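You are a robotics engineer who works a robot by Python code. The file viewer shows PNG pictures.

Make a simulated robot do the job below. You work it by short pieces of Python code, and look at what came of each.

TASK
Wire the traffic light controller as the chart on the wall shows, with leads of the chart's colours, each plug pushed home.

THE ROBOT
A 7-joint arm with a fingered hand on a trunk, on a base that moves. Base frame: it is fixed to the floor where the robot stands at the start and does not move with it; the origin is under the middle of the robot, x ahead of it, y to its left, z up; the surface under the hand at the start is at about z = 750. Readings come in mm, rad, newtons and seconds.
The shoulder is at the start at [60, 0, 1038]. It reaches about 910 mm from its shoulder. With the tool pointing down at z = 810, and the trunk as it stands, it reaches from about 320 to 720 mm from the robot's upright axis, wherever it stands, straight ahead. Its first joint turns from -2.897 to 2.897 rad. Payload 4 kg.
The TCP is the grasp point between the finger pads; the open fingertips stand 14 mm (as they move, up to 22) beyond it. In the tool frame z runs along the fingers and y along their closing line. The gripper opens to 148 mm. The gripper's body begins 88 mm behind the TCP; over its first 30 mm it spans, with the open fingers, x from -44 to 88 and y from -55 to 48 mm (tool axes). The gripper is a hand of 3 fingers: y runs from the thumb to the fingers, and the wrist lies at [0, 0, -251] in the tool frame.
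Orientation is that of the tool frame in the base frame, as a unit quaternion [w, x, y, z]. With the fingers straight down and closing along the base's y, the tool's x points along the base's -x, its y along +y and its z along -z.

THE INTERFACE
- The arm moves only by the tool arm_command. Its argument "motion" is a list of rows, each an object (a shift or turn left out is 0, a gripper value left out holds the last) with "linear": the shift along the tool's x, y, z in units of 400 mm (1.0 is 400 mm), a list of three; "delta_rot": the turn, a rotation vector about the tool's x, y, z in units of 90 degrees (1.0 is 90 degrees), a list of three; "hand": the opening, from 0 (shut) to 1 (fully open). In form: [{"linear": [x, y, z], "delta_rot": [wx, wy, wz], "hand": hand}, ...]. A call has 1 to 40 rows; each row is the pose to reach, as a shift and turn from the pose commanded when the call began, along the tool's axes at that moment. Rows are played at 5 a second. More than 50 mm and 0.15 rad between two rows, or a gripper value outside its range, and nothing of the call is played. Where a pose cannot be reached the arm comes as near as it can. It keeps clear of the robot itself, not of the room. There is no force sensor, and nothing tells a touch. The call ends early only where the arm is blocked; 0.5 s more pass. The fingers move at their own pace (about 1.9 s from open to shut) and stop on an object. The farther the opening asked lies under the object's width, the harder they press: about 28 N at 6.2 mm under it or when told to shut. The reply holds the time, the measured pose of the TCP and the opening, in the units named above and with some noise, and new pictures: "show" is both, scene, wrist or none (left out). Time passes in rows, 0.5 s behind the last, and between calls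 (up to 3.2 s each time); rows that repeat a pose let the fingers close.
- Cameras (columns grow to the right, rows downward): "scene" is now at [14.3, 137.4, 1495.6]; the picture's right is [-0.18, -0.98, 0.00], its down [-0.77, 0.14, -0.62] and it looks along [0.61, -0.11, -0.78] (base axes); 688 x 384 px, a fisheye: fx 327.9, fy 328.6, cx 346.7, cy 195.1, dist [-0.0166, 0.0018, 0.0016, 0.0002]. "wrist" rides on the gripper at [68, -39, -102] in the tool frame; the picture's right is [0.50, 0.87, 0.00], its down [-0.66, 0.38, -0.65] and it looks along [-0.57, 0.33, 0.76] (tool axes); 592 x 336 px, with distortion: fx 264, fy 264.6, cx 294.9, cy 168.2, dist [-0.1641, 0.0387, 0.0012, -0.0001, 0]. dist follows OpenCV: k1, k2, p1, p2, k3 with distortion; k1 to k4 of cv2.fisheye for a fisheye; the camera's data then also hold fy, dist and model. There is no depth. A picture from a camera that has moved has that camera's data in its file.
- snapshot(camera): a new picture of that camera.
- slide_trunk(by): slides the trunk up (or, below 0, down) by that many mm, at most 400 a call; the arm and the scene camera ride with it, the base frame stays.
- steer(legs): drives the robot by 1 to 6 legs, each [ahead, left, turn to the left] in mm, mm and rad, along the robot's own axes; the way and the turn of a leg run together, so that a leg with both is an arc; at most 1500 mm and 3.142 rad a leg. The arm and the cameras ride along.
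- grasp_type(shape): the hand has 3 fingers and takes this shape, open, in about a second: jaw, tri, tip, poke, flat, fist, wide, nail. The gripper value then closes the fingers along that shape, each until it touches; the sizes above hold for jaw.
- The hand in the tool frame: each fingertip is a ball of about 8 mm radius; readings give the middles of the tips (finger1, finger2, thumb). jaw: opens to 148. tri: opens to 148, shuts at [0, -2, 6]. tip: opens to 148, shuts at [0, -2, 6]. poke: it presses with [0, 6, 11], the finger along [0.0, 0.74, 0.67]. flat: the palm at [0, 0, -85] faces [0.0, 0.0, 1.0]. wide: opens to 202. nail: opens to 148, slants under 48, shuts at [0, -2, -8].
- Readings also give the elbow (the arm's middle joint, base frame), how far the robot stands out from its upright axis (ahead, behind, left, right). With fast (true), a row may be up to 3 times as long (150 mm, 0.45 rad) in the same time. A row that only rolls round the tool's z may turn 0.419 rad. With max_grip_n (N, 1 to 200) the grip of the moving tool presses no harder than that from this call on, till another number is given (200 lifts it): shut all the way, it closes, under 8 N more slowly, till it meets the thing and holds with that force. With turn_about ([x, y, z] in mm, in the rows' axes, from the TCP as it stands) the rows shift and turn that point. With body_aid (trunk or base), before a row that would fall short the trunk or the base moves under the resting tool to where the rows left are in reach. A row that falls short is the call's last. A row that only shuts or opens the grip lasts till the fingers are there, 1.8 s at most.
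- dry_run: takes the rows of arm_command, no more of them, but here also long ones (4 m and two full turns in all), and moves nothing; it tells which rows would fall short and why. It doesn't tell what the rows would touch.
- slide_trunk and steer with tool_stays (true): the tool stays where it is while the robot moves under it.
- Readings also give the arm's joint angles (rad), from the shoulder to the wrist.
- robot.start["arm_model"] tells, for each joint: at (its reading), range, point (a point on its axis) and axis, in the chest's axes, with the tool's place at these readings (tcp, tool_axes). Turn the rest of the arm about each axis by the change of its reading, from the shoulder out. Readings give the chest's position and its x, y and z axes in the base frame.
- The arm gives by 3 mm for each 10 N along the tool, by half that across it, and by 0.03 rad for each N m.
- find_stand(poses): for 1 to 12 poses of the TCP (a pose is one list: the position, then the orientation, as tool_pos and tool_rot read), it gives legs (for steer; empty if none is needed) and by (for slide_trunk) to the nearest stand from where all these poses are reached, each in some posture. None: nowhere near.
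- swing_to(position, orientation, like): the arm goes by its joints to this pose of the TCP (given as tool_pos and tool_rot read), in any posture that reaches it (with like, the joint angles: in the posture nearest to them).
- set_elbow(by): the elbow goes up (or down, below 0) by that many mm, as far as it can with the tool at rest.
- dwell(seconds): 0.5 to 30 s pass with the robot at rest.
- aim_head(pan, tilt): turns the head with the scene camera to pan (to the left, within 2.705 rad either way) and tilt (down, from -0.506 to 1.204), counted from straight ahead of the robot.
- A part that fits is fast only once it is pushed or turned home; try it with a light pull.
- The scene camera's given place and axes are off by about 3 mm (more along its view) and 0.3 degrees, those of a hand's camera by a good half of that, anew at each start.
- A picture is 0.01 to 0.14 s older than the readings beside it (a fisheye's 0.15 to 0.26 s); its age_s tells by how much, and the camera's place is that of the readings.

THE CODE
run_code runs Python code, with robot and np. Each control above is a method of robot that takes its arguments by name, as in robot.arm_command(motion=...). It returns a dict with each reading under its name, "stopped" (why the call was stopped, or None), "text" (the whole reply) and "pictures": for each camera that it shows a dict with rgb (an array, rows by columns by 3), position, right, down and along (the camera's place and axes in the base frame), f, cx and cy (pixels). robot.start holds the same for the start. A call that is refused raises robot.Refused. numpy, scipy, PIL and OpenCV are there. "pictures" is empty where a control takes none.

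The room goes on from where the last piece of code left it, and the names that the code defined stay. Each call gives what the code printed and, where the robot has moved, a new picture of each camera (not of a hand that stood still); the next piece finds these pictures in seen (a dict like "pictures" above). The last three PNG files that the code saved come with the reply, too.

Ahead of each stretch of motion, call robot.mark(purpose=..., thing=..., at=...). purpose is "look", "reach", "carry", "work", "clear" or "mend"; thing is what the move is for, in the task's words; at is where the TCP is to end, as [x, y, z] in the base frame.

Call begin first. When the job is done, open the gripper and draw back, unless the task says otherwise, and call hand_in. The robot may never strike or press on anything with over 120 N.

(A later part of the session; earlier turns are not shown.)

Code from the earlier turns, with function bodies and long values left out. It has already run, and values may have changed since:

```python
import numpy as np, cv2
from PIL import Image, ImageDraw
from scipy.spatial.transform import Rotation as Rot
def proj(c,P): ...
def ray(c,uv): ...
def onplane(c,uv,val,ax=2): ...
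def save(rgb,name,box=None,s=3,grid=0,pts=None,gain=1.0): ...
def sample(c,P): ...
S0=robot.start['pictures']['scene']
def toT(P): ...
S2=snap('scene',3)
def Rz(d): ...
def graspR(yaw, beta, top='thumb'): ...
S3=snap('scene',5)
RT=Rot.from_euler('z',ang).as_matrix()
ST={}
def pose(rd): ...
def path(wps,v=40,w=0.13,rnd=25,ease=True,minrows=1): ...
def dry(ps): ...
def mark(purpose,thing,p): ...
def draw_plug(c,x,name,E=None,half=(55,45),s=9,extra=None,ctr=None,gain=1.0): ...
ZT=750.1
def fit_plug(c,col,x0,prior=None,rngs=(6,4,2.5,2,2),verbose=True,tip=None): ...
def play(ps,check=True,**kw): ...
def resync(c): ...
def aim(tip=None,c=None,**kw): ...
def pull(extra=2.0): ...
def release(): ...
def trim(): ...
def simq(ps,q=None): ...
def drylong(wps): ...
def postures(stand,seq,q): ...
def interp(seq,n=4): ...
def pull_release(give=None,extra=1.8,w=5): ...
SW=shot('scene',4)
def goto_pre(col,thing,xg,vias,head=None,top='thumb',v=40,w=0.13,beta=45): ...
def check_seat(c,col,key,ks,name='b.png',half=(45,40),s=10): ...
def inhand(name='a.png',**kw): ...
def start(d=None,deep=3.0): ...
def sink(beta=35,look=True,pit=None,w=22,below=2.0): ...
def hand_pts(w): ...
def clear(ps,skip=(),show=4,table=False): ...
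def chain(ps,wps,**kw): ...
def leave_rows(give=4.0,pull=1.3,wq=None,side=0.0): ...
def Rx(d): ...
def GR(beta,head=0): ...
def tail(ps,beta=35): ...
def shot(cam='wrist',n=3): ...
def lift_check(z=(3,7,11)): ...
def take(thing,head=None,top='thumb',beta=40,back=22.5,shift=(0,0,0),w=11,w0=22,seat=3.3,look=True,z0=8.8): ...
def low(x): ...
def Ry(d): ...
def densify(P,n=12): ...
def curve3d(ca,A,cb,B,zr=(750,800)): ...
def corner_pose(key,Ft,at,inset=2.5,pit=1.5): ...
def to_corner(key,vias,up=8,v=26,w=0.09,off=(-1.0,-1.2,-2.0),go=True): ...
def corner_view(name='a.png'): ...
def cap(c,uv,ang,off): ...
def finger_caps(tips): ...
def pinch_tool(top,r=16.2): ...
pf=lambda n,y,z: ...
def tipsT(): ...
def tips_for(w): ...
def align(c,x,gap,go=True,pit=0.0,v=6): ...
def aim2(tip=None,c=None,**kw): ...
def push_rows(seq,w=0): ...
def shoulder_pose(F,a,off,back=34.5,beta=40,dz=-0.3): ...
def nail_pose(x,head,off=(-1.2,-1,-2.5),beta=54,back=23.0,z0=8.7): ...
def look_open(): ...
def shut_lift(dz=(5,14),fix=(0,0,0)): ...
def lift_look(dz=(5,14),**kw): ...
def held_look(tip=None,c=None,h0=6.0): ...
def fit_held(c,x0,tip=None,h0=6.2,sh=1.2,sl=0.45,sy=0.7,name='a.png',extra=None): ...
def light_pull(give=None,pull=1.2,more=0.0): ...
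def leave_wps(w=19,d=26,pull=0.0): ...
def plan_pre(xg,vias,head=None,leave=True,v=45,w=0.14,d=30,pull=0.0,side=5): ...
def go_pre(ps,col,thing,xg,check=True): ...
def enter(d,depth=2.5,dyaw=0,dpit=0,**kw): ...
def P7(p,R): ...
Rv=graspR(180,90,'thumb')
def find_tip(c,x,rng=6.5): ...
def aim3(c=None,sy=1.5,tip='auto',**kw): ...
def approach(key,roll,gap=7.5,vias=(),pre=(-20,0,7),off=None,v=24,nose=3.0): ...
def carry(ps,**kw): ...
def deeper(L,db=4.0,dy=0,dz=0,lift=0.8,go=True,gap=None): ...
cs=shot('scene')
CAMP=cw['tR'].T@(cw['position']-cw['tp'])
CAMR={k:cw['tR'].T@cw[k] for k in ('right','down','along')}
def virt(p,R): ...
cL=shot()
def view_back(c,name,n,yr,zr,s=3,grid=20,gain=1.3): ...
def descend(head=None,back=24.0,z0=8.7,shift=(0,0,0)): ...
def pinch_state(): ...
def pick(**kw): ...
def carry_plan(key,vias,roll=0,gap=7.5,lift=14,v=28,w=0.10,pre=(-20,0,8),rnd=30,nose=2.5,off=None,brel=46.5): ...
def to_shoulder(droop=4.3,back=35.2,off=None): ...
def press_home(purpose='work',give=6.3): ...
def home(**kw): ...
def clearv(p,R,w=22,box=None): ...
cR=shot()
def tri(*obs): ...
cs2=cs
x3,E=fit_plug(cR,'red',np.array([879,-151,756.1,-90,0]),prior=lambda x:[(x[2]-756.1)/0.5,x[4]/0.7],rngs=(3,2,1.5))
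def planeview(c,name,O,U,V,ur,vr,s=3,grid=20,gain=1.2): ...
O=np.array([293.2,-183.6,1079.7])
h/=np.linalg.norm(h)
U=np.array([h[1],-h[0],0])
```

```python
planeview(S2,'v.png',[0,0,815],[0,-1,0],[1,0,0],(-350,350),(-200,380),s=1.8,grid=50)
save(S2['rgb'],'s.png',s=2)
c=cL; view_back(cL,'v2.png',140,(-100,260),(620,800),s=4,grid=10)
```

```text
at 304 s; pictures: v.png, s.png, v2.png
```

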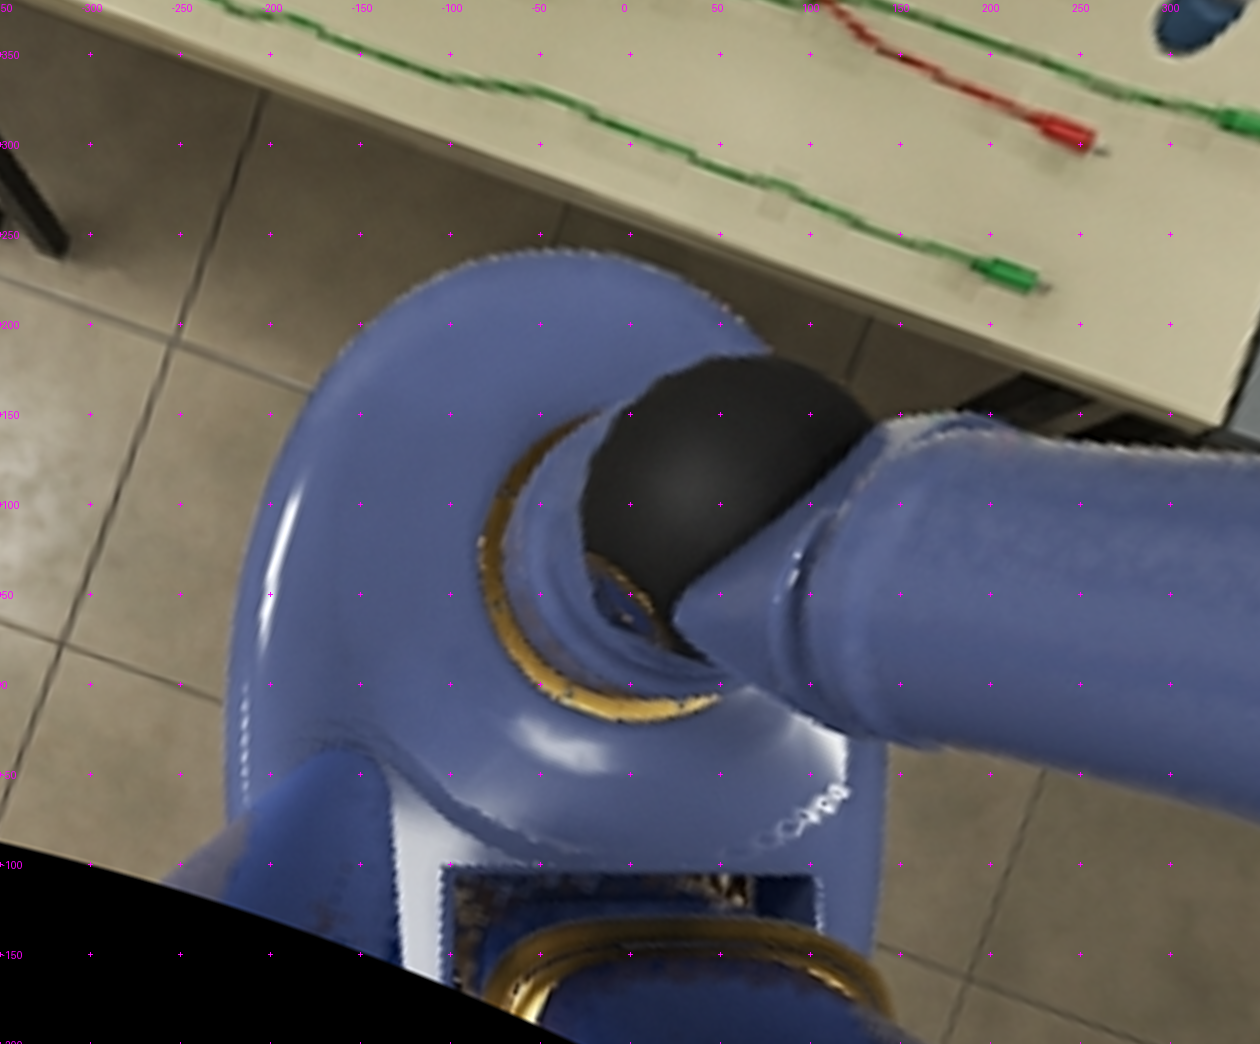

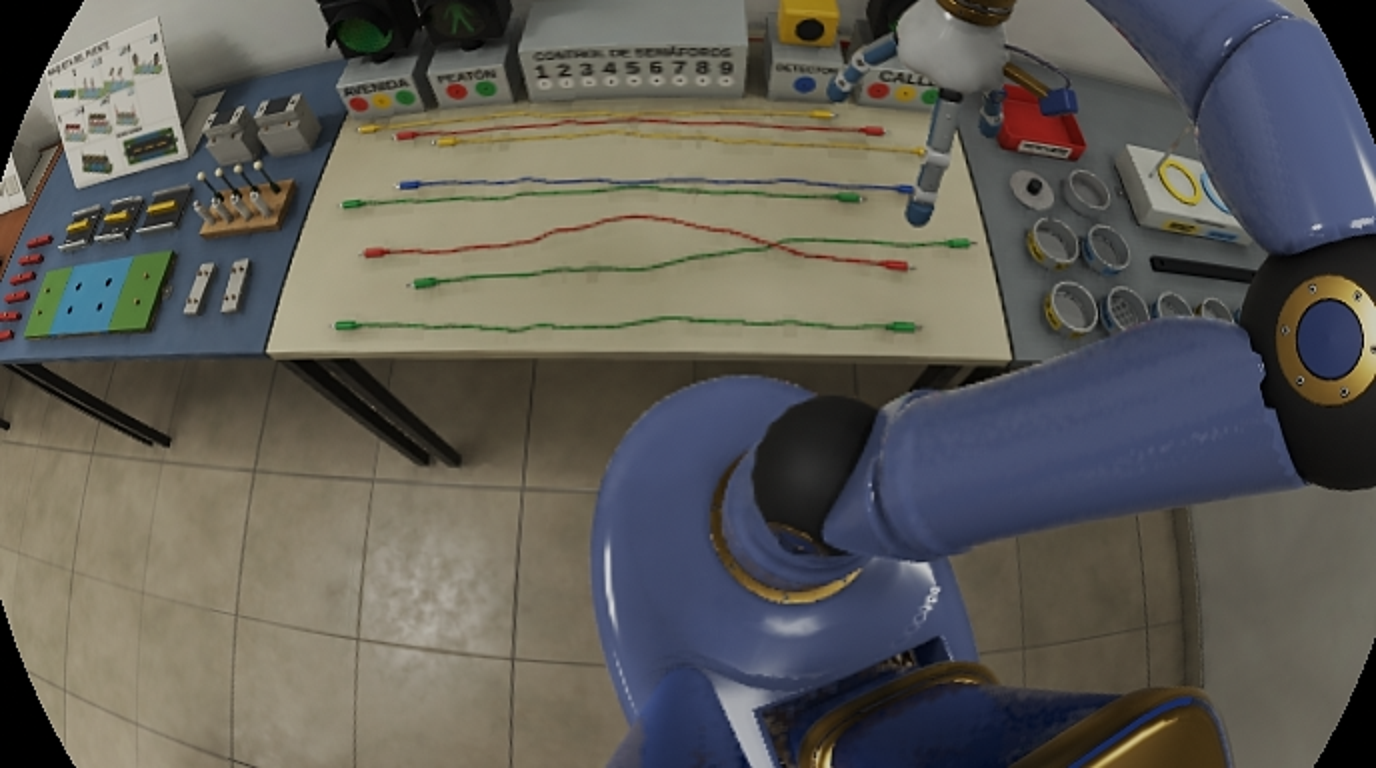

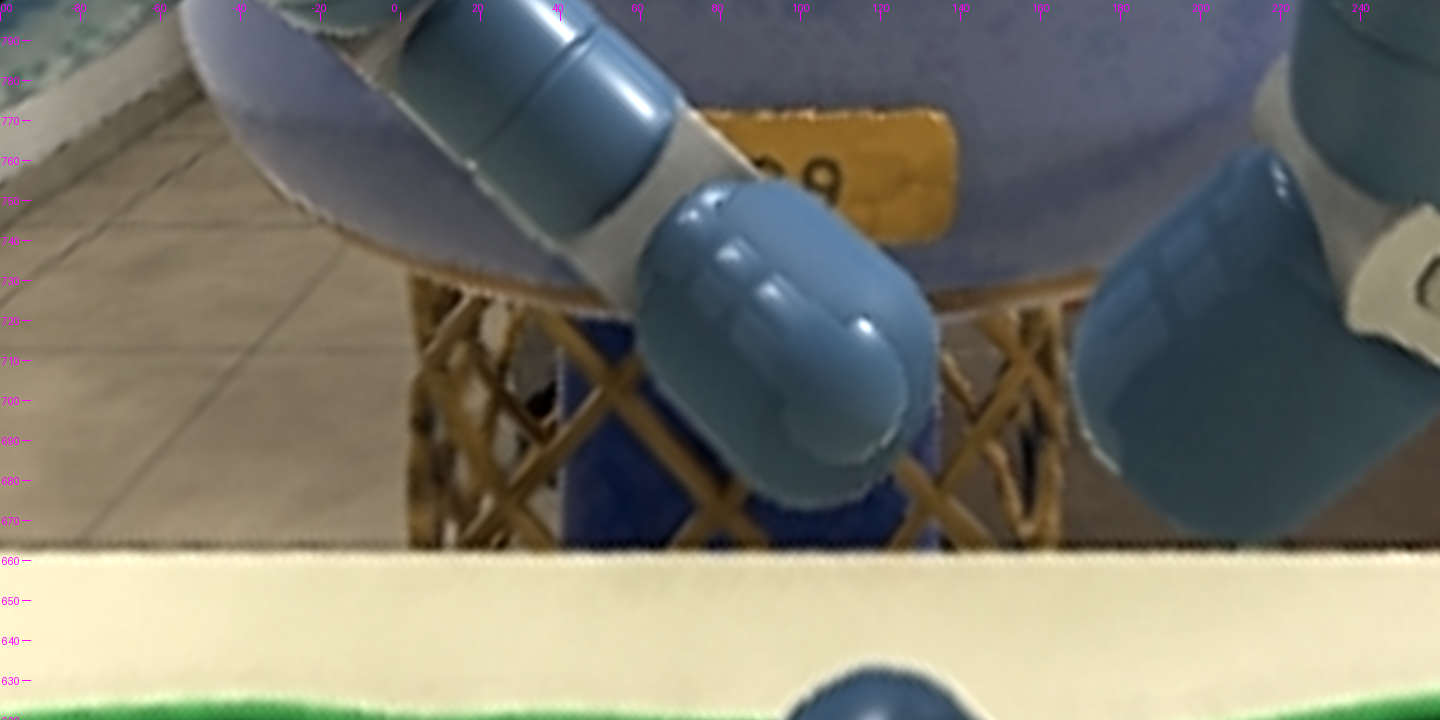

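```python
OBS={'DET':(721,849,-101,7,750,835),'CAL':(720.4,850,-280,-141,750,835),'CTL':(721,849,46,385,750,863),'btn':(758,812,-87,-8,835,908),
     'hCAL':(765,836.5,-268,-148.5,866,1190),'visor':(725,766,-258,-158,880,1190),'wall':(921.5,1100,-2000,2000,0,3000)}
def fine_pts(w):
    r=w/2+7.8; tips=np.array([[0.866*r,0.5*r,-8],[-0.866*r,0.5*r,-8],[0,-r,-8]]); P=[];Rr=[];N=[]
    for i,(A,B,rr,j) in enumerate(finger_caps(tips)):
        for s in np.linspace(0,1,7): P.append(A+(B-A)*s); Rr.append([8+s,9.5,9.5+2*s**3][i%3]); N.append('f1 f2 th'.split()[j]+'.'+str(i%3))
    for z,R_,rr in ((-96,35,11),(-110,33,12),(-126,22,12)):
        for th in np.radians(np.arange(0,360,12)): P.append([R_*np.cos(th),R_*np.sin(th),z]); Rr.append(rr); N.append('palm')
    for z,rr in ((-150,31),(-170,31),(-200,37),(-225,35),(-251,38)): P.append([0,0,z]); Rr.append(rr); N.append('wrist')
    for a in (-11,0,11):
        for b in (-11,0,11):
            for d_ in (0,-18): P.append(CAMP+CAMR['right']*a+CAMR['down']*b+CAMR['along']*d_); Rr.append(1); N.append('cam')
    for s in np.linspace(0,1,4): P.append(np.array([39,-22,-112])*(1-s)+np.array([70,-40,-108])*s); Rr.append(7); N.append('stalk')
    return np.array(P,float),np.array(Rr),np.array(N),tips
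FP={}
def fine(p,R,w,fore=(-0.95,0.28,0.12),obs=None):
    if w not in FP: FP[w]=fine_pts(w)
    P,Rr,N,_=FP[w]; X=p+P@R.T
    if fore is not None:
        f=np.array(fore)/np.linalg.norm(fore); t=np.arange(20,200,20.); X=np.vstack([X,p-R[:,2]*251+t[:,None]*f]); Rr=np.r_[Rr,38+t*0.05]; N=np.r_[N,['fore']*len(t)]
    out=[]
    for k,b in (obs or OBS).items():
        lo,hi=np.array(b[0::2]),np.array(b[1::2]); q=np.maximum(lo-X,X-hi); d=np.linalg.norm(np.maximum(q,0),axis=1)+np.minimum(q.max(1),0)-Rr
        j=int(d.argmin()); out.append((round(float(d[j]),1),k,str(N[j])))
    return sorted(out)
def RG(al,la,psi): return Ry(-al)@Rx(-la)@Rz(-psi)@Rv
print(CAMP, RG(5,5,5))
def plugdist(X,F):
    t=np.arange(-14,60,1.); rr=np.where(t<0,2,np.where(t<=28,6,np.where(t<=38,4.2-(t-28)*0.145,2))); s=X[:,1]-F[1]; rad=np.hypot(X[:,0]-F[0],X[:,2]-F[2])
    return np.hypot(s[:,None]-t,np.maximum(rad[:,None]-rr,0)).min(1)-8
F3=np.array([878.6,-149.7,756.1]); res=[]
for al in (0,2,4,6):
  for la in (0,2,4,6):
    for psi in (-4,0,4,8):
      R=RG(al,la,psi)
      for w in (32,38):
        tips=fine_pts(w)[3] if w not in FP else FP[w][3]; T=tips@R.T
        for y0 in (-135,-132,-129,-126,-123):
          z0=ZT+9.5-np.sort(T[:,2])[1]
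          for n0 in np.arange(872,890,1.):
              p=np.array([n0,y0,z0])
              if plugdist(p+T,F3).min()>0.5 and (p+T)[:2,0].min()>F3[0]+8: break
          cl=sorted(fine(p,R,w)[:4]+fine(p,R,20)[:2]); res.append((cl[0][0],al,la,psi,w,y0,n0,round(z0,1),cl[:4]))
for y0 in (-135,-132,-129,-126,-123):
    for r_ in sorted([r for r in res if r[5]==y0],reverse=True)[:3]: print(r_)
```

```text
[  68.03  -39.59 -103.57] [[ 0.09  0.99  0.09]
 [ 0.99 -0.09 -0.09]
 [-0.08  0.09 -0.99]]
(-0.4, 2, 4, 4, 32, -135, np.float64(879.0), np.float64(752.5), [(-0.4, 'wall', 'f1.1'), (-0.1, 'hCAL', 'palm'), (-0.1, 'hCAL', 'palm'), (-0.1, 'wall', 'palm')])
(-0.5, 0, 4, 4, 38, -135, np.float64(876.0), np.float64(751.7), [(-0.5, 'wall', 'palm'), (-0.5, 'wall', 'palm'), (0.3, 'CAL', 'th.0'), (0.3, 'DET', 'palm')])
(-1.0, 0, 6, 4, 38, -135, np.float64(876.0), np.float64(751.8), [(-1.0, 'DET', 'palm'), (-1.0, 'DET', 'palm'), (-0.5, 'wall', 'palm'), (-0.5, 'wall', 'palm')])
(-0.3, 2, 4, 0, 38, -132, np.float64(877.0), np.float64(752.6), [(-0.3, 'hCAL', 'palm'), (-0.3, 'hCAL', 'palm'), (-0.2, 'DET', 'palm'), (-0.2, 'DET', 'palm')])
(-0.8, 2, 4, 4, 38, -132, np.float64(878.0), np.float64(752.7), [(-0.8, 'wall', 'f1.1'), (-0.2, 'DET', 'palm'), (-0.2, 'DET', 'palm'), (0.7, 'hCAL', 'palm')])
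(-1.0, 2, 4, 0, 32, -132, np.float64(880.0), np.float64(752.5), [(-1.0, 'wall', 'palm'), (-1.0, 'wall', 'palm'), (-0.2, 'DET', 'palm'), (-0.2, 'DET', 'palm')])
(-0.2, 2, 4, 0, 38, -129, np.float64(879.0), np.float64(752.6), [(-0.2, 'DET', 'palm'), (-0.2, 'DET', 'palm'), (0.0, 'wall', 'palm'), (0.0, 'wall', 'palm')])
(-1.3, 2, 6, 0, 32, -129, np.float64(880.0), np.float64(752.5), [(-1.3, 'DET', 'palm'), (-1.3, 'DET', 'palm'), (-1.0, 'wall', 'palm'), (-1.0, 'wall', 'palm')])
(-1.4, 2, 6, 0, 38, -129, np.float64(878.0), np.float64(752.6), [(-1.4, 'DET', 'palm'), (-1.4, 'DET', 'palm'), (1.0, 'wall', 'palm'), (1.0, 'wall', 'palm')])
(-0.2, 2, 4, 0, 38, -126, np.float64(879.0), np.float64(752.6), [(-0.2, 'DET', 'palm'), (-0.2, 'DET', 'palm'), (0.0, 'wall', 'palm'), (0.0, 'wall', 'palm')])
(-0.9, 2, 2, 0, 38, -126, np.float64(880.0), np.float64(752.0), [(-0.9, 'wall', 'palm'), (-0.9, 'wall', 'palm'), (0.2, 'DET', 'palm'), (0.2, 'DET', 'palm')])
(-1.3, 2, 6, 0, 38, -126, np.float64(879.0), np.float64(752.6), [(-1.3, 'DET', 'palm'), (-1.3, 'DET', 'palm'), (0.0, 'wall', 'palm'), (0.0, 'wall', 'palm')])
(-0.2, 2, 4, 0, 38, -123, np.float64(879.0), np.float64(752.6), [(-0.2, 'DET', 'palm'), (-0.2, 'DET', 'palm'), (0.0, 'wall', 'palm'), (0.0, 'wall', 'palm')])
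(-0.9, 2, 2, 0, 38, -123, np.float64(880.0), np.float64(752.0), [(-0.9, 'wall', 'palm'), (-0.9, 'wall', 'palm'), (0.2, 'DET', 'palm'), (0.2, 'DET', 'palm')])
(-1.3, 2, 6, 0, 38, -123, np.float64(879.0), np.float64(752.6), [(-1.3, 'DET', 'palm'), (-1.3, 'DET', 'palm'), (0.0, 'wall', 'palm'), (0.0, 'wall', 'palm')])
at 304 s; pictures: none, as the robot has not moved
```

```python
planeview(SW,'v.png',[0,0,0],[0,-1,0],[1,0,0],(-900,500),(100,700),s=1,grid=50,gain=1.8)
planeview(S3,'v2.png',[0,0,0],RT@[0,-1,0],RT@[1,0,0],(-900,500),(100,700),s=1,grid=50,gain=1.8)
planeview(S2,'v3.png',[0,0,0],RT@[0,-1,0],RT@[1,0,0],(-900,500),(100,700),s=1,grid=50,gain=1.8)
```

```text
at 304 s; pictures: v.png, v2.png, v3.png
```

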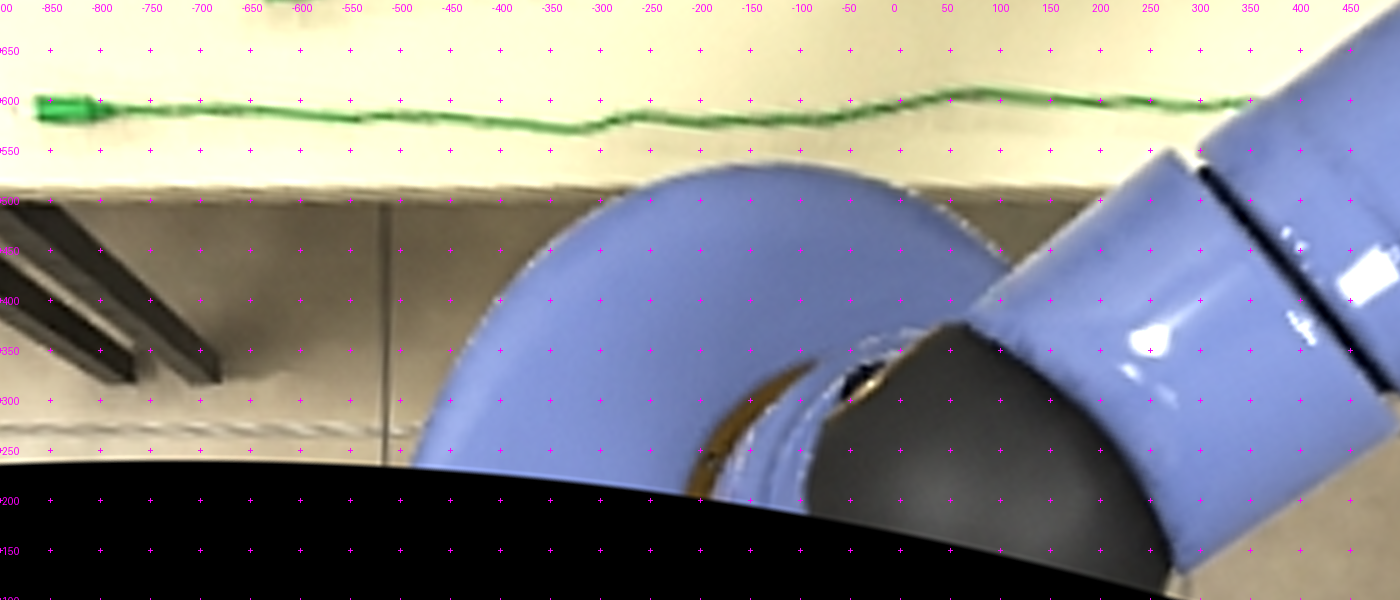

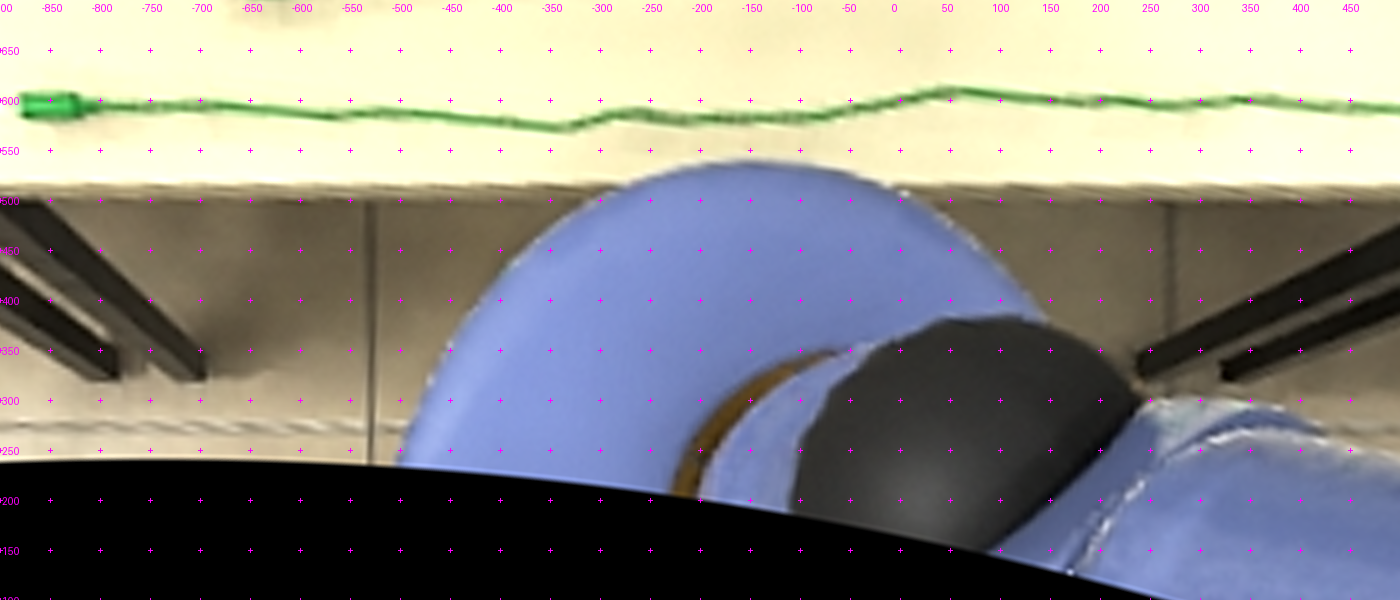

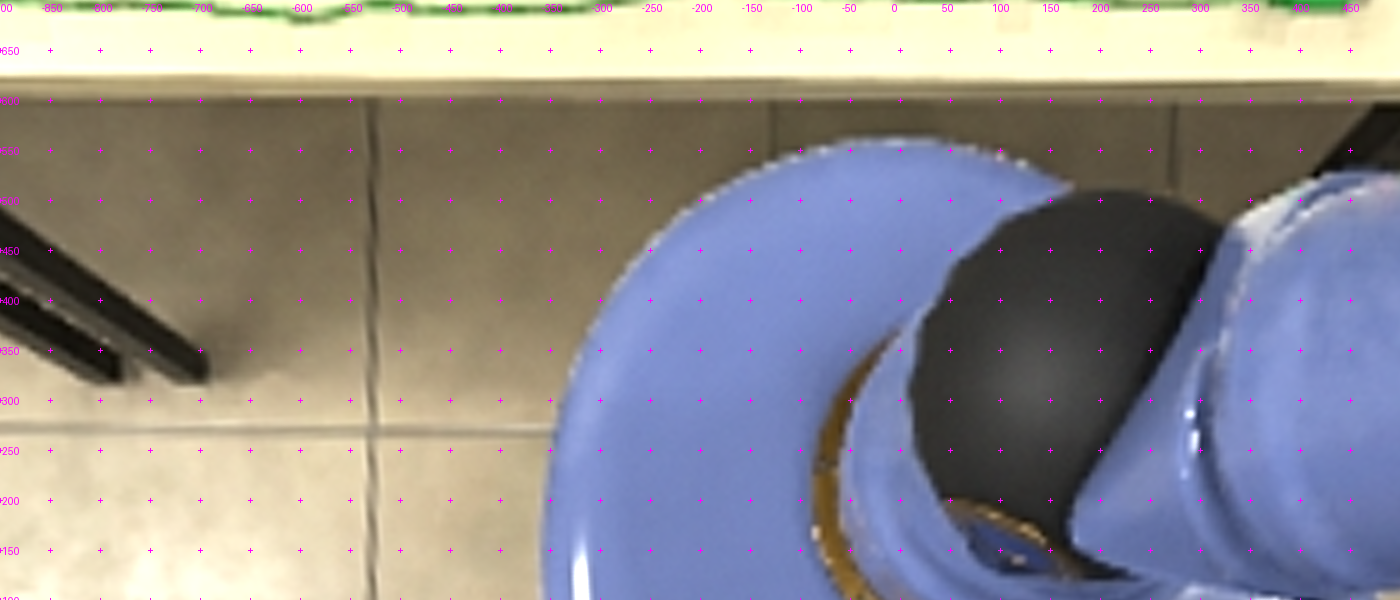

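```python
mark('reach','third red lead behind the boxes',np.array([877,-128,752.]))
rd=robot.slide_trunk(by=110,tool_stays=True); print(rd['text']); print(pose(rd)[0])
if rd['stopped'] is None and rd['chest position'][2]>1125:
    rd=robot.steer(legs=[[228,100,0]],tool_stays=True); print(rd['text']); print(pose(rd)[0], toT([rd['robot x, y, heading'][0],rd['robot x, y, heading'][1],0]), toT(rd['elbow']))
ST['rd']=rd; cR2=shot(); save(cR2['rgb'],'w.png',s=2,gain=1.4)
```

```text
time_s: 306.3
tool_pos: [777.6, -313.7, 965.7]
tool_rot: [-0.05, 0.674, -0.671, 0.303]
grip_width: 21.2
shape: nail
fingertips: [[16.2, 8.8, -8.1], [-16.8, 10.5, -8.4], [0.2, -18.6, -7.8]]
joint angles: [-0.159, 1.063, -0.524, 1.077, 0.595, 0.499, 2.381]
elbow: [414.0, -49.2, 1282.7]
trunk travel left (down, up): [-580.0, 10.0]
robot x, y, heading: [54.7, 44.8, -0.344]
stands out: [839.0, 333.0, 327.0, 304.0]
chest position: [55.2, 47.9, 1145.5]
chest axes: [[0.9422, -0.3351, -0.0001], [0.3351, 0.9422, 0.0], [0.0001, 0.0, 1.0]]
head pan, tilt: [-0.119, 0.88]
[838.06 -27.07 965.7 ]
time_s: 311.9
tool_pos: [781.7, -311.4, 967.3]
tool_rot: [-0.05, 0.674, -0.672, 0.303]
grip_width: 21.2
shape: nail
fingertips: [[16.2, 8.8, -8.1], [-16.8, 10.5, -8.4], [0.2, -18.6, -7.8]]
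joint angles: [0.592, 0.524, 0.229, 2.051, 0.586, -0.047, 1.775]
elbow: [487.8, -108.8, 1419.1]
trunk travel left (down, up): [-580.0, 10.0]
robot x, y, heading: [308.4, 66.3, -0.34]
stands out: [611.0, 330.0, 327.0, 320.0]
chest position: [306.7, 66.3, 1144.9]
chest axes: [[0.9432, -0.3321, -0.0004], [0.3321, 0.9432, -0.0001], [0.0004, 0.0, 1.0]]
head pan, tilt: [-0.119, 0.88]
[841.11 -23.5  967.3 ] [266.77 168.34   0.  ] [ 495.46   65.64 1419.1 ]
cam pose - cmd [ 2.98  4.09 -2.45] [ 0.21 -0.19  0.07]
at 312 s; pictures: scene, wrist, w.png
```

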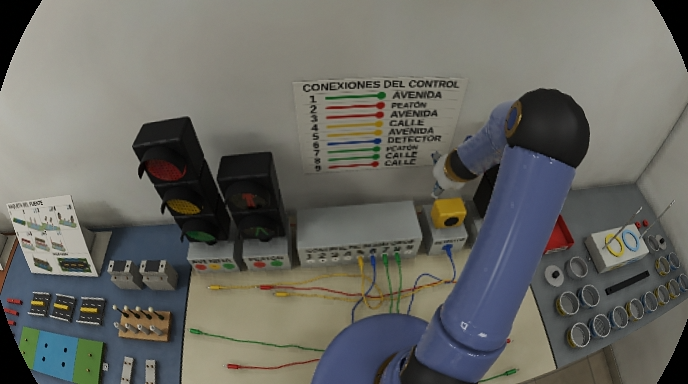

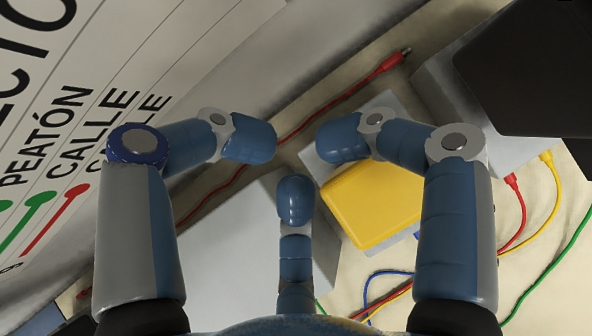

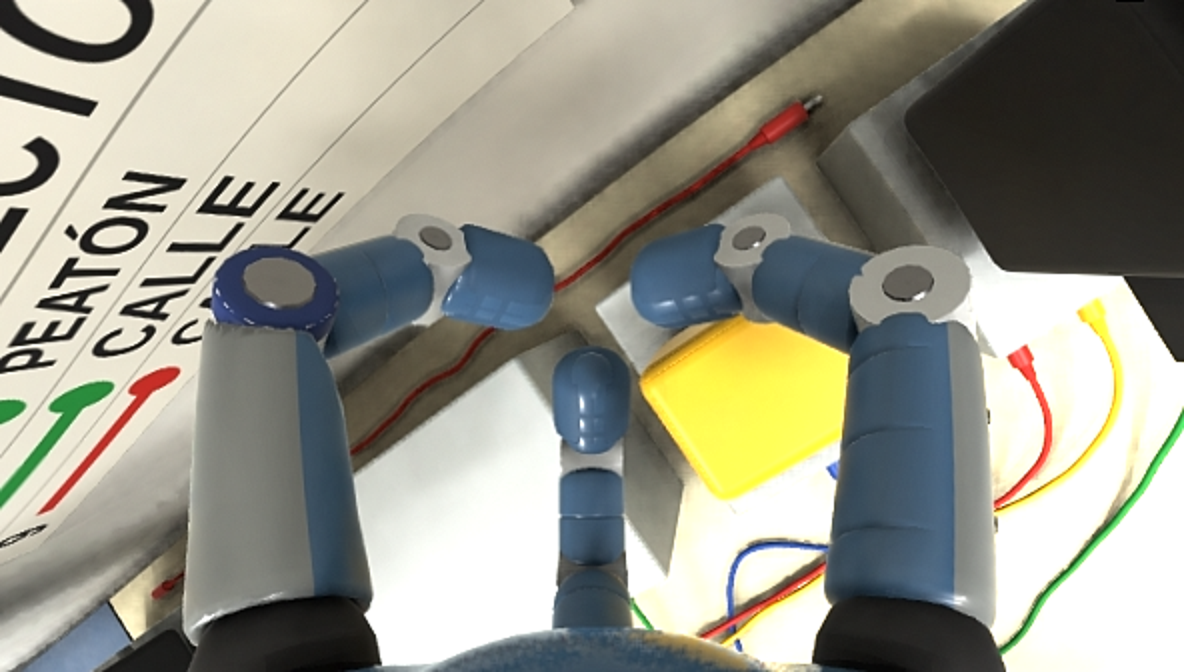

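```python
ST['p']=0.5*(cR2['tp']+pose(rd)[0])+[1,0,2.2]
x3b,E=fit_plug(cR2,'red',np.array([879,-150,756.1,-90,0]),prior=lambda x:[(x[2]-756.1)/0.5,x[4]/0.7],rngs=(3,2,1.5))
OBS['wall']=(923,1100,-2000,2000,0,3000)
RGp=RG(2.5,3.5,0); pU=np.array([874,-106,915.])
R0=ST['R']; print(np.degrees(Rot.from_matrix(RGp@R0.T).as_rotvec()))
wps=[(np.array([808,-22,972.]),Rz(75)@Rx(-8)@graspR(0,74,'thumb'),30),(np.array([822,-40,965.]),Rz(135)@graspR(0,88,'thumb'),36),(np.array([868,-85,945.]),RGp,38),(pU,RGp,38)]
ps=path(wps,v=22,w=0.14,rnd=20)
for p,R,w in ps: print(p,fine(p,R,38,fore=None)[:2])
dry(ps); Q=simq(ps); print(Q.min(0),Q.max(0),Q[-1])
```

```text
plug [ 880.13 -149.8   756.1   -90.89    0.05   -0.13] sd [0.19 0.24 0.5  0.47 0.69 0.07] n [70, 13, 13, 12] rms 0.47
[-48.99  25.82 151.34]
[840.95 -23.65 968.73] [(41.7, 'btn', 'f2.1'), (43.5, 'wall', 'th.1')]
[837.68 -23.49 969.06] [(42.3, 'btn', 'f2.1'), (47.9, 'wall', 'th.1')]
[833.19 -23.26 969.5 ] [(43.7, 'btn', 'f2.1'), (52.3, 'hCAL', 'f1.1')]
[828.71 -23.04 969.95] [(45.9, 'btn', 'f2.1'), (50.7, 'hCAL', 'f1.1')]
[824.22 -22.81 970.39] [(48.5, 'btn', 'f2.1'), (50.5, 'hCAL', 'f1.1')]
[819.73 -22.59 970.84] [(51.2, 'btn', 'f2.1'), (51.2, 'wall', 'cam')]
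[815.24 -22.36 971.28] [(46.4, 'wall', 'cam'), (48.3, 'hCAL', 'wrist')]
[811.04 -22.25 971.67] [(38.5, 'hCAL', 'wrist'), (42.3, 'wall', 'cam')]
[809.35 -23.16 971.51] [(34.3, 'hCAL', 'wrist'), (38.8, 'wall', 'cam')]
[810.49 -25.2  970.76] [(35.1, 'hCAL', 'wrist'), (36.2, 'wall', 'cam')]
[812.28 -27.5  969.86] [(35.3, 'wall', 'cam'), (37.7, 'hCAL', 'wrist')]
[814.07 -29.8  968.97] [(36.3, 'wall', 'cam'), (41.4, 'hCAL', 'wrist')]
[815.86 -32.1  968.07] [(36.1, 'wall', 'f1.1'), (46.0, 'hCAL', 'wrist')]
[817.65 -34.41 967.17] [(32.0, 'wall', 'f1.1'), (45.0, 'hCAL', 'f2.1')]
[819.44 -36.71 966.28] [(29.2, 'wall', 'f1.1'), (40.1, 'hCAL', 'f2.1')]
[821.79 -39.51 965.15] [(27.3, 'wall', 'f1.1'), (35.7, 'hCAL', 'f2.1')]
[826.86 -44.73 962.89] [(24.4, 'wall', 'f1.1'), (29.7, 'hCAL', 'f2.1')]
[834.45 -52.17 959.59] [(20.6, 'wall', 'f1.1'), (22.1, 'hCAL', 'f2.1')]
[842.36 -59.92 956.15] [(17.7, 'wall', 'f1.1'), (17.9, 'hCAL', 'f2.1')]
[850.28 -67.67 952.7 ] [(15.8, 'wall', 'f1.1'), (24.0, 'hCAL', 'f2.1')]
[858.2  -75.41 949.26] [(15.0, 'wall', 'f1.1'), (34.3, 'hCAL', 'palm')]
[865.43 -83.83 943.68] [(14.3, 'wall', 'f1.1'), (28.9, 'hCAL', 'palm')]
[870.55 -94.31 931.56] [(10.8, 'wall', 'palm'), (21.1, 'hCAL', 'palm')]
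[ 873.16 -103.06  919.21] [(8.2, 'wall', 'palm'), (14.9, 'hCAL', 'palm')]
[ 874. -106.  915.] [(7.4, 'wall', 'palm'), (12.8, 'hCAL', 'palm')]
25 rows; every row is in reach
fingertips at the last pose, as now bent (base frame): [[797.0, -387.0, 921.0], [786.0, -418.0, 922.0], [765.0, -393.0, 920.0]]
[ 0.58  0.52  0.21  1.12 -0.37 -0.01 -0.25  0.  ] [0.7  1.01 0.34 2.04 0.61 1.03 1.72 0.  ] [ 0.63  1.01  0.32  1.12 -0.37  0.99 -0.25  0.  ]
at 312 s; pictures: scene, wrist
```

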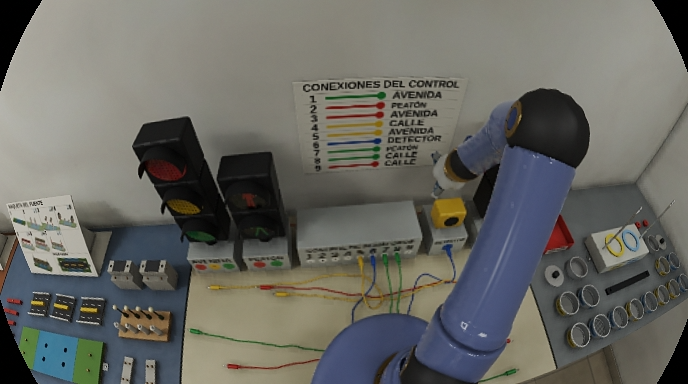

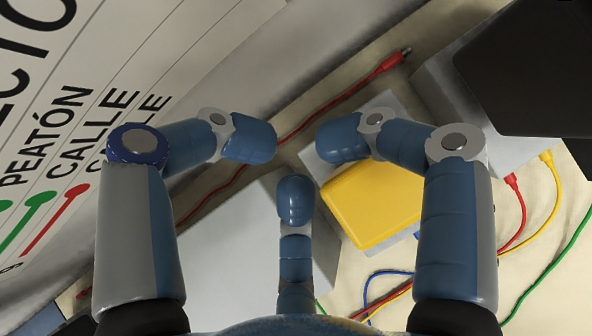

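```python
pU=np.array([868,-92,930.])
wps=[(np.array([810,-20,972.]),Rz(75)@Rx(-8)@graspR(0,74,'thumb'),30),(np.array([822,-36,965.]),Rz(135)@graspR(0,88,'thumb'),36),(pU,RGp,38)]
ps=path(wps,v=22,w=0.14,rnd=20)
print(min(fine(p,R,38,fore=None)[0] for p,R,w in ps))
mark('reach','third red lead behind the boxes',pU); rd=play(ps); print('elbow',toT(rd['elbow']),'chest',rd['chest position'])
cU=shot(); save(cU['rgb'],'w.png',s=2.4,gain=1.3)
cs=shot('scene'); save(cs['rgb'],'s.png',box=(380,100,560,260),s=7,gain=1.3)
```

```text
(13.4, 'wall', 'palm')
t=316.9 rows=23 p=[866.47 -91.85 927.4 ] err=[-1.53  0.15 -2.6 ] rot=[ 0.23 -0.39  0.01] w=37.3 tips=[[23.7, 13.1, -8.4], [-22.8, 12.4, -7.8], [-0.4, -27.0, -7.6]] q=[0.712, 0.981, 0.487, 1.208, -0.518, 1.005, -0.143]
elbow [ 565.33  -10.26 1306.4 ] chest [306.3, 66.0, 1145.0]
cam pose - cmd [-0.53 -1.1  -3.49] [ 0.11 -0.28  0.05]
at 317 s; pictures: scene, wrist, w.png, s.png
```

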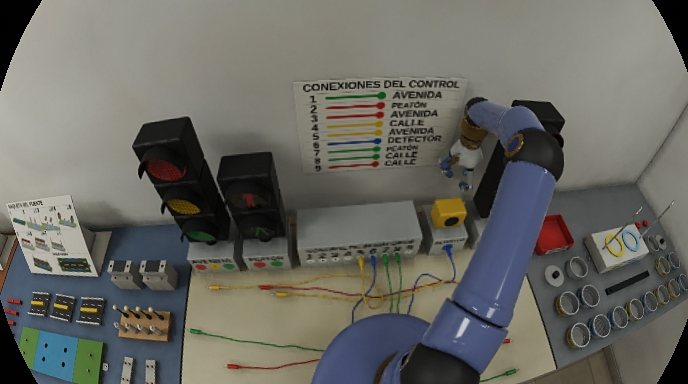

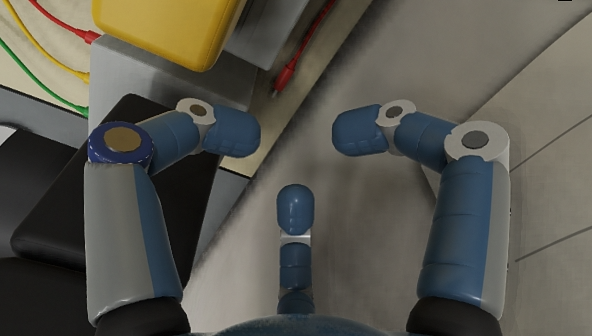

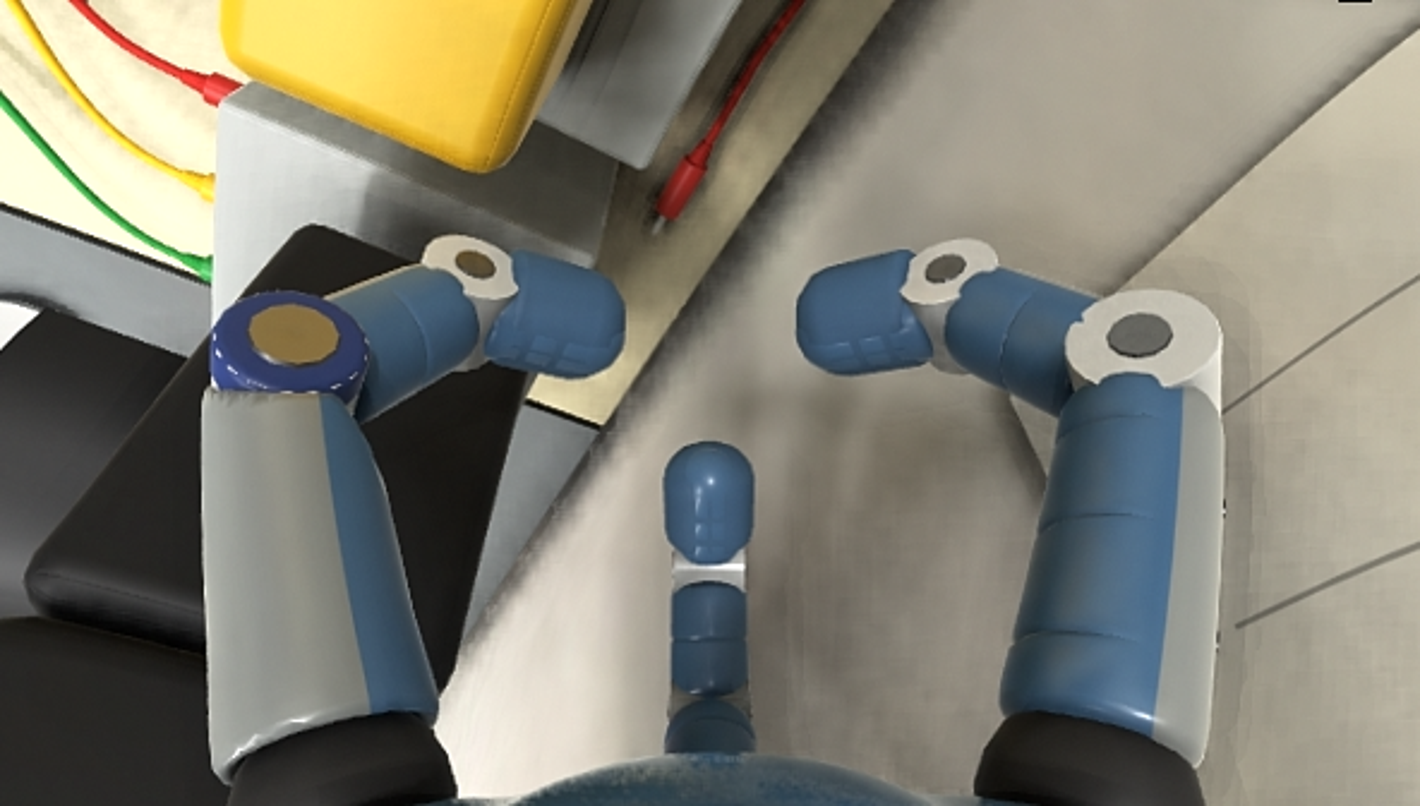

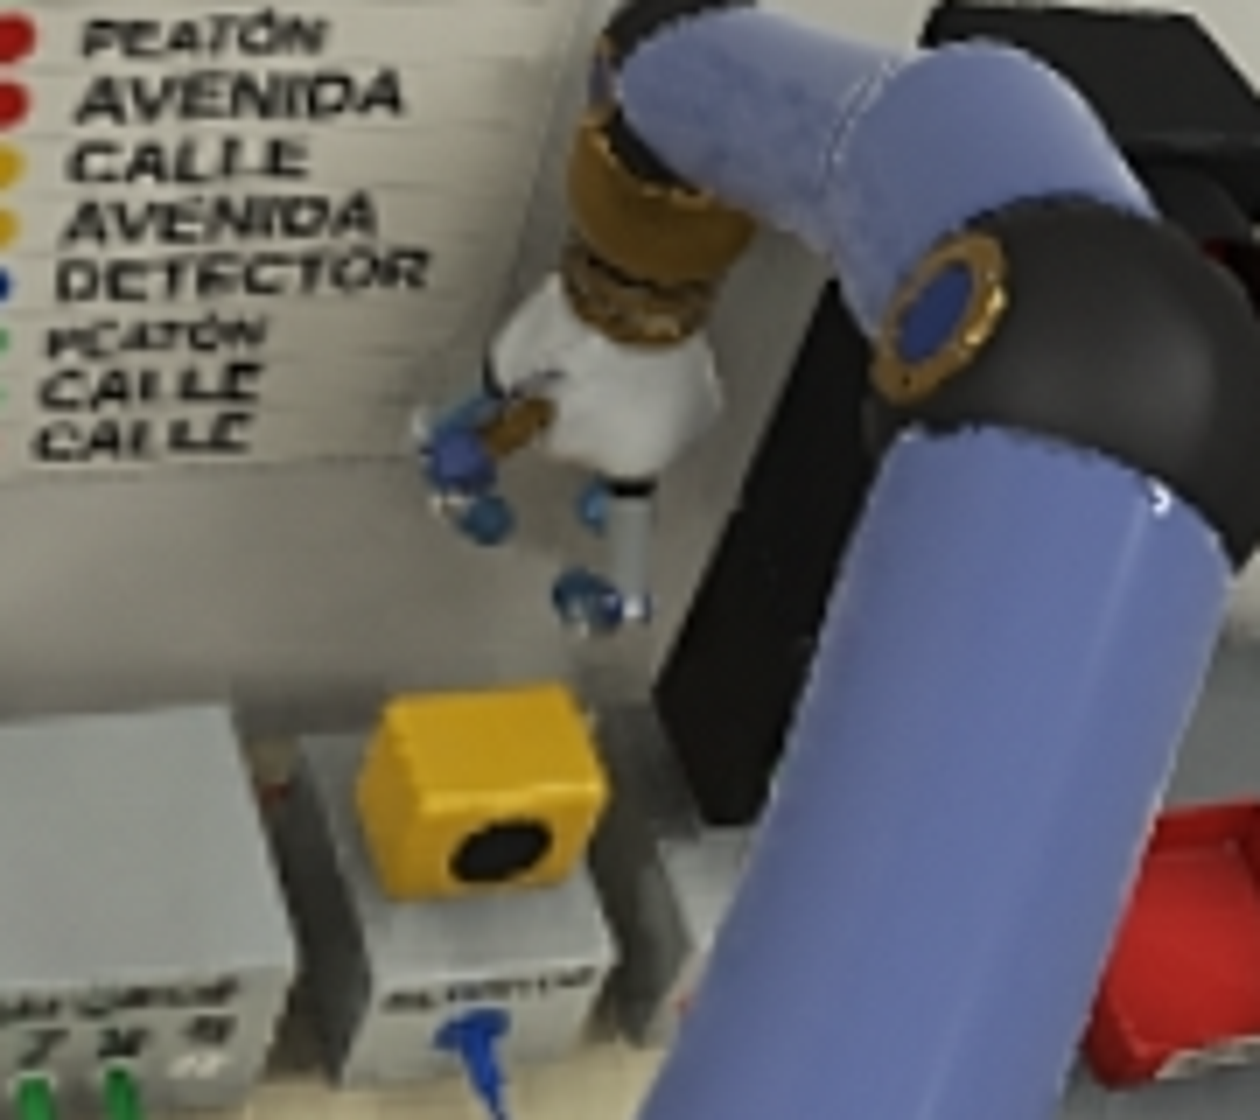

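```python
print(cU['position'])
print('chart corner'); tri((cU,(421,166)),(cR2,(287.5,4)))
print('DET top back right'); tri((cU,(269.5,70)),(cR2,(391,88.5)))
print('CAL bottom back left'); tri((cU,(257.5,68)),(cR2,(409,80)))
print('lamp bottom back left'); print(onplane(cU,(252,118),866)); print('lamp bottom front left'); tri((cU,(130,93)),(cR2,(498,135)))
print('CAL top front left'); tri((cU,(104,34)),(cR2,(497,179)))
print('btn',onplane(cU,(207,71),905),onplane(cU,(95,25),905))
for uv in ((476,113),(591,13),(440,148)): print('chart bottom edge',onplane(cU,uv,923,0),onplane(cU,uv,920,0))
for uv in ((225,50),(180,94),(260,20)): print('R2 chart bottom',onplane(cR2,uv,923,0),onplane(cR2,uv,920,0))
print('table edge',onplane(cU,(250,177),750),onplane(cU,(372,1),750))
save(cU['rgb'],'w1.png',box=(80,0,320,200),s=5,grid=20,gain=1.7); save(cU['rgb'],'w2.png',box=(380,0,592,280),s=4,grid=20,gain=1.2); save(cR2['rgb'],'w3.png',box=(160,0,520,190),s=3.6,grid=20,gain=1.4)
x3c,E=fit_plug(cU,'red',np.array([879,-150,756.1,-90,0]),prior=lambda x:[(x[2]-756.1)/0.5,x[4]/0.7],rngs=(3,2,1.5))
```

```text
[ 823.05  -19.1  1023.84]
chart corner
[920.89 -64.35 935.45] res [1.3, 1.3]
DET top back right
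[ 849.69 -101.22  835.3 ] res [1.7, 1.7]
CAL bottom back left
[ 850.3  -139.73  755.06] res [0.8, 0.8]
lamp bottom back left
[[ 851.99 -126.1   866.  ]]
lamp bottom front left
[ 766.74 -146.77  866.13] res [0.4, 0.4]
CAL top front left
[ 711.54 -148.99  802.09] res [2.2, 2.2]
btn [[814.58 -85.07 905.  ]] [[760.13 -86.34 905.  ]]
chart bottom edge [[923.   -28.85 932.18]] [[920.   -28.56 934.93]]
chart bottom edge [[923.    20.33 931.77]] [[920.    19.15 934.53]]
chart bottom edge [[923.   -51.16 933.73]] [[920.   -50.2  936.44]]
R2 chart bottom [[923.   -17.1  937.23]] [[920.   -18.32 942.24]]
R2 chart bottom [[923.    27.36 935.9 ]] [[920.    24.7  940.96]]
R2 chart bottom [[923.   -46.17 936.44]] [[920.   -46.44 941.48]]
table edge [[ 913.64 -304.83  750.  ]] [[915.44 -24.51 750.  ]]
plug [ 880.07 -149.53  756.09  -90.78    0.07   -0.13] sd [0.19 0.31 0.5  0.44 0.66 0.07] n [70, 13, 16, 9] rms 0.46
at 317 s; pictures: w1.png, w2.png, w3.png
```

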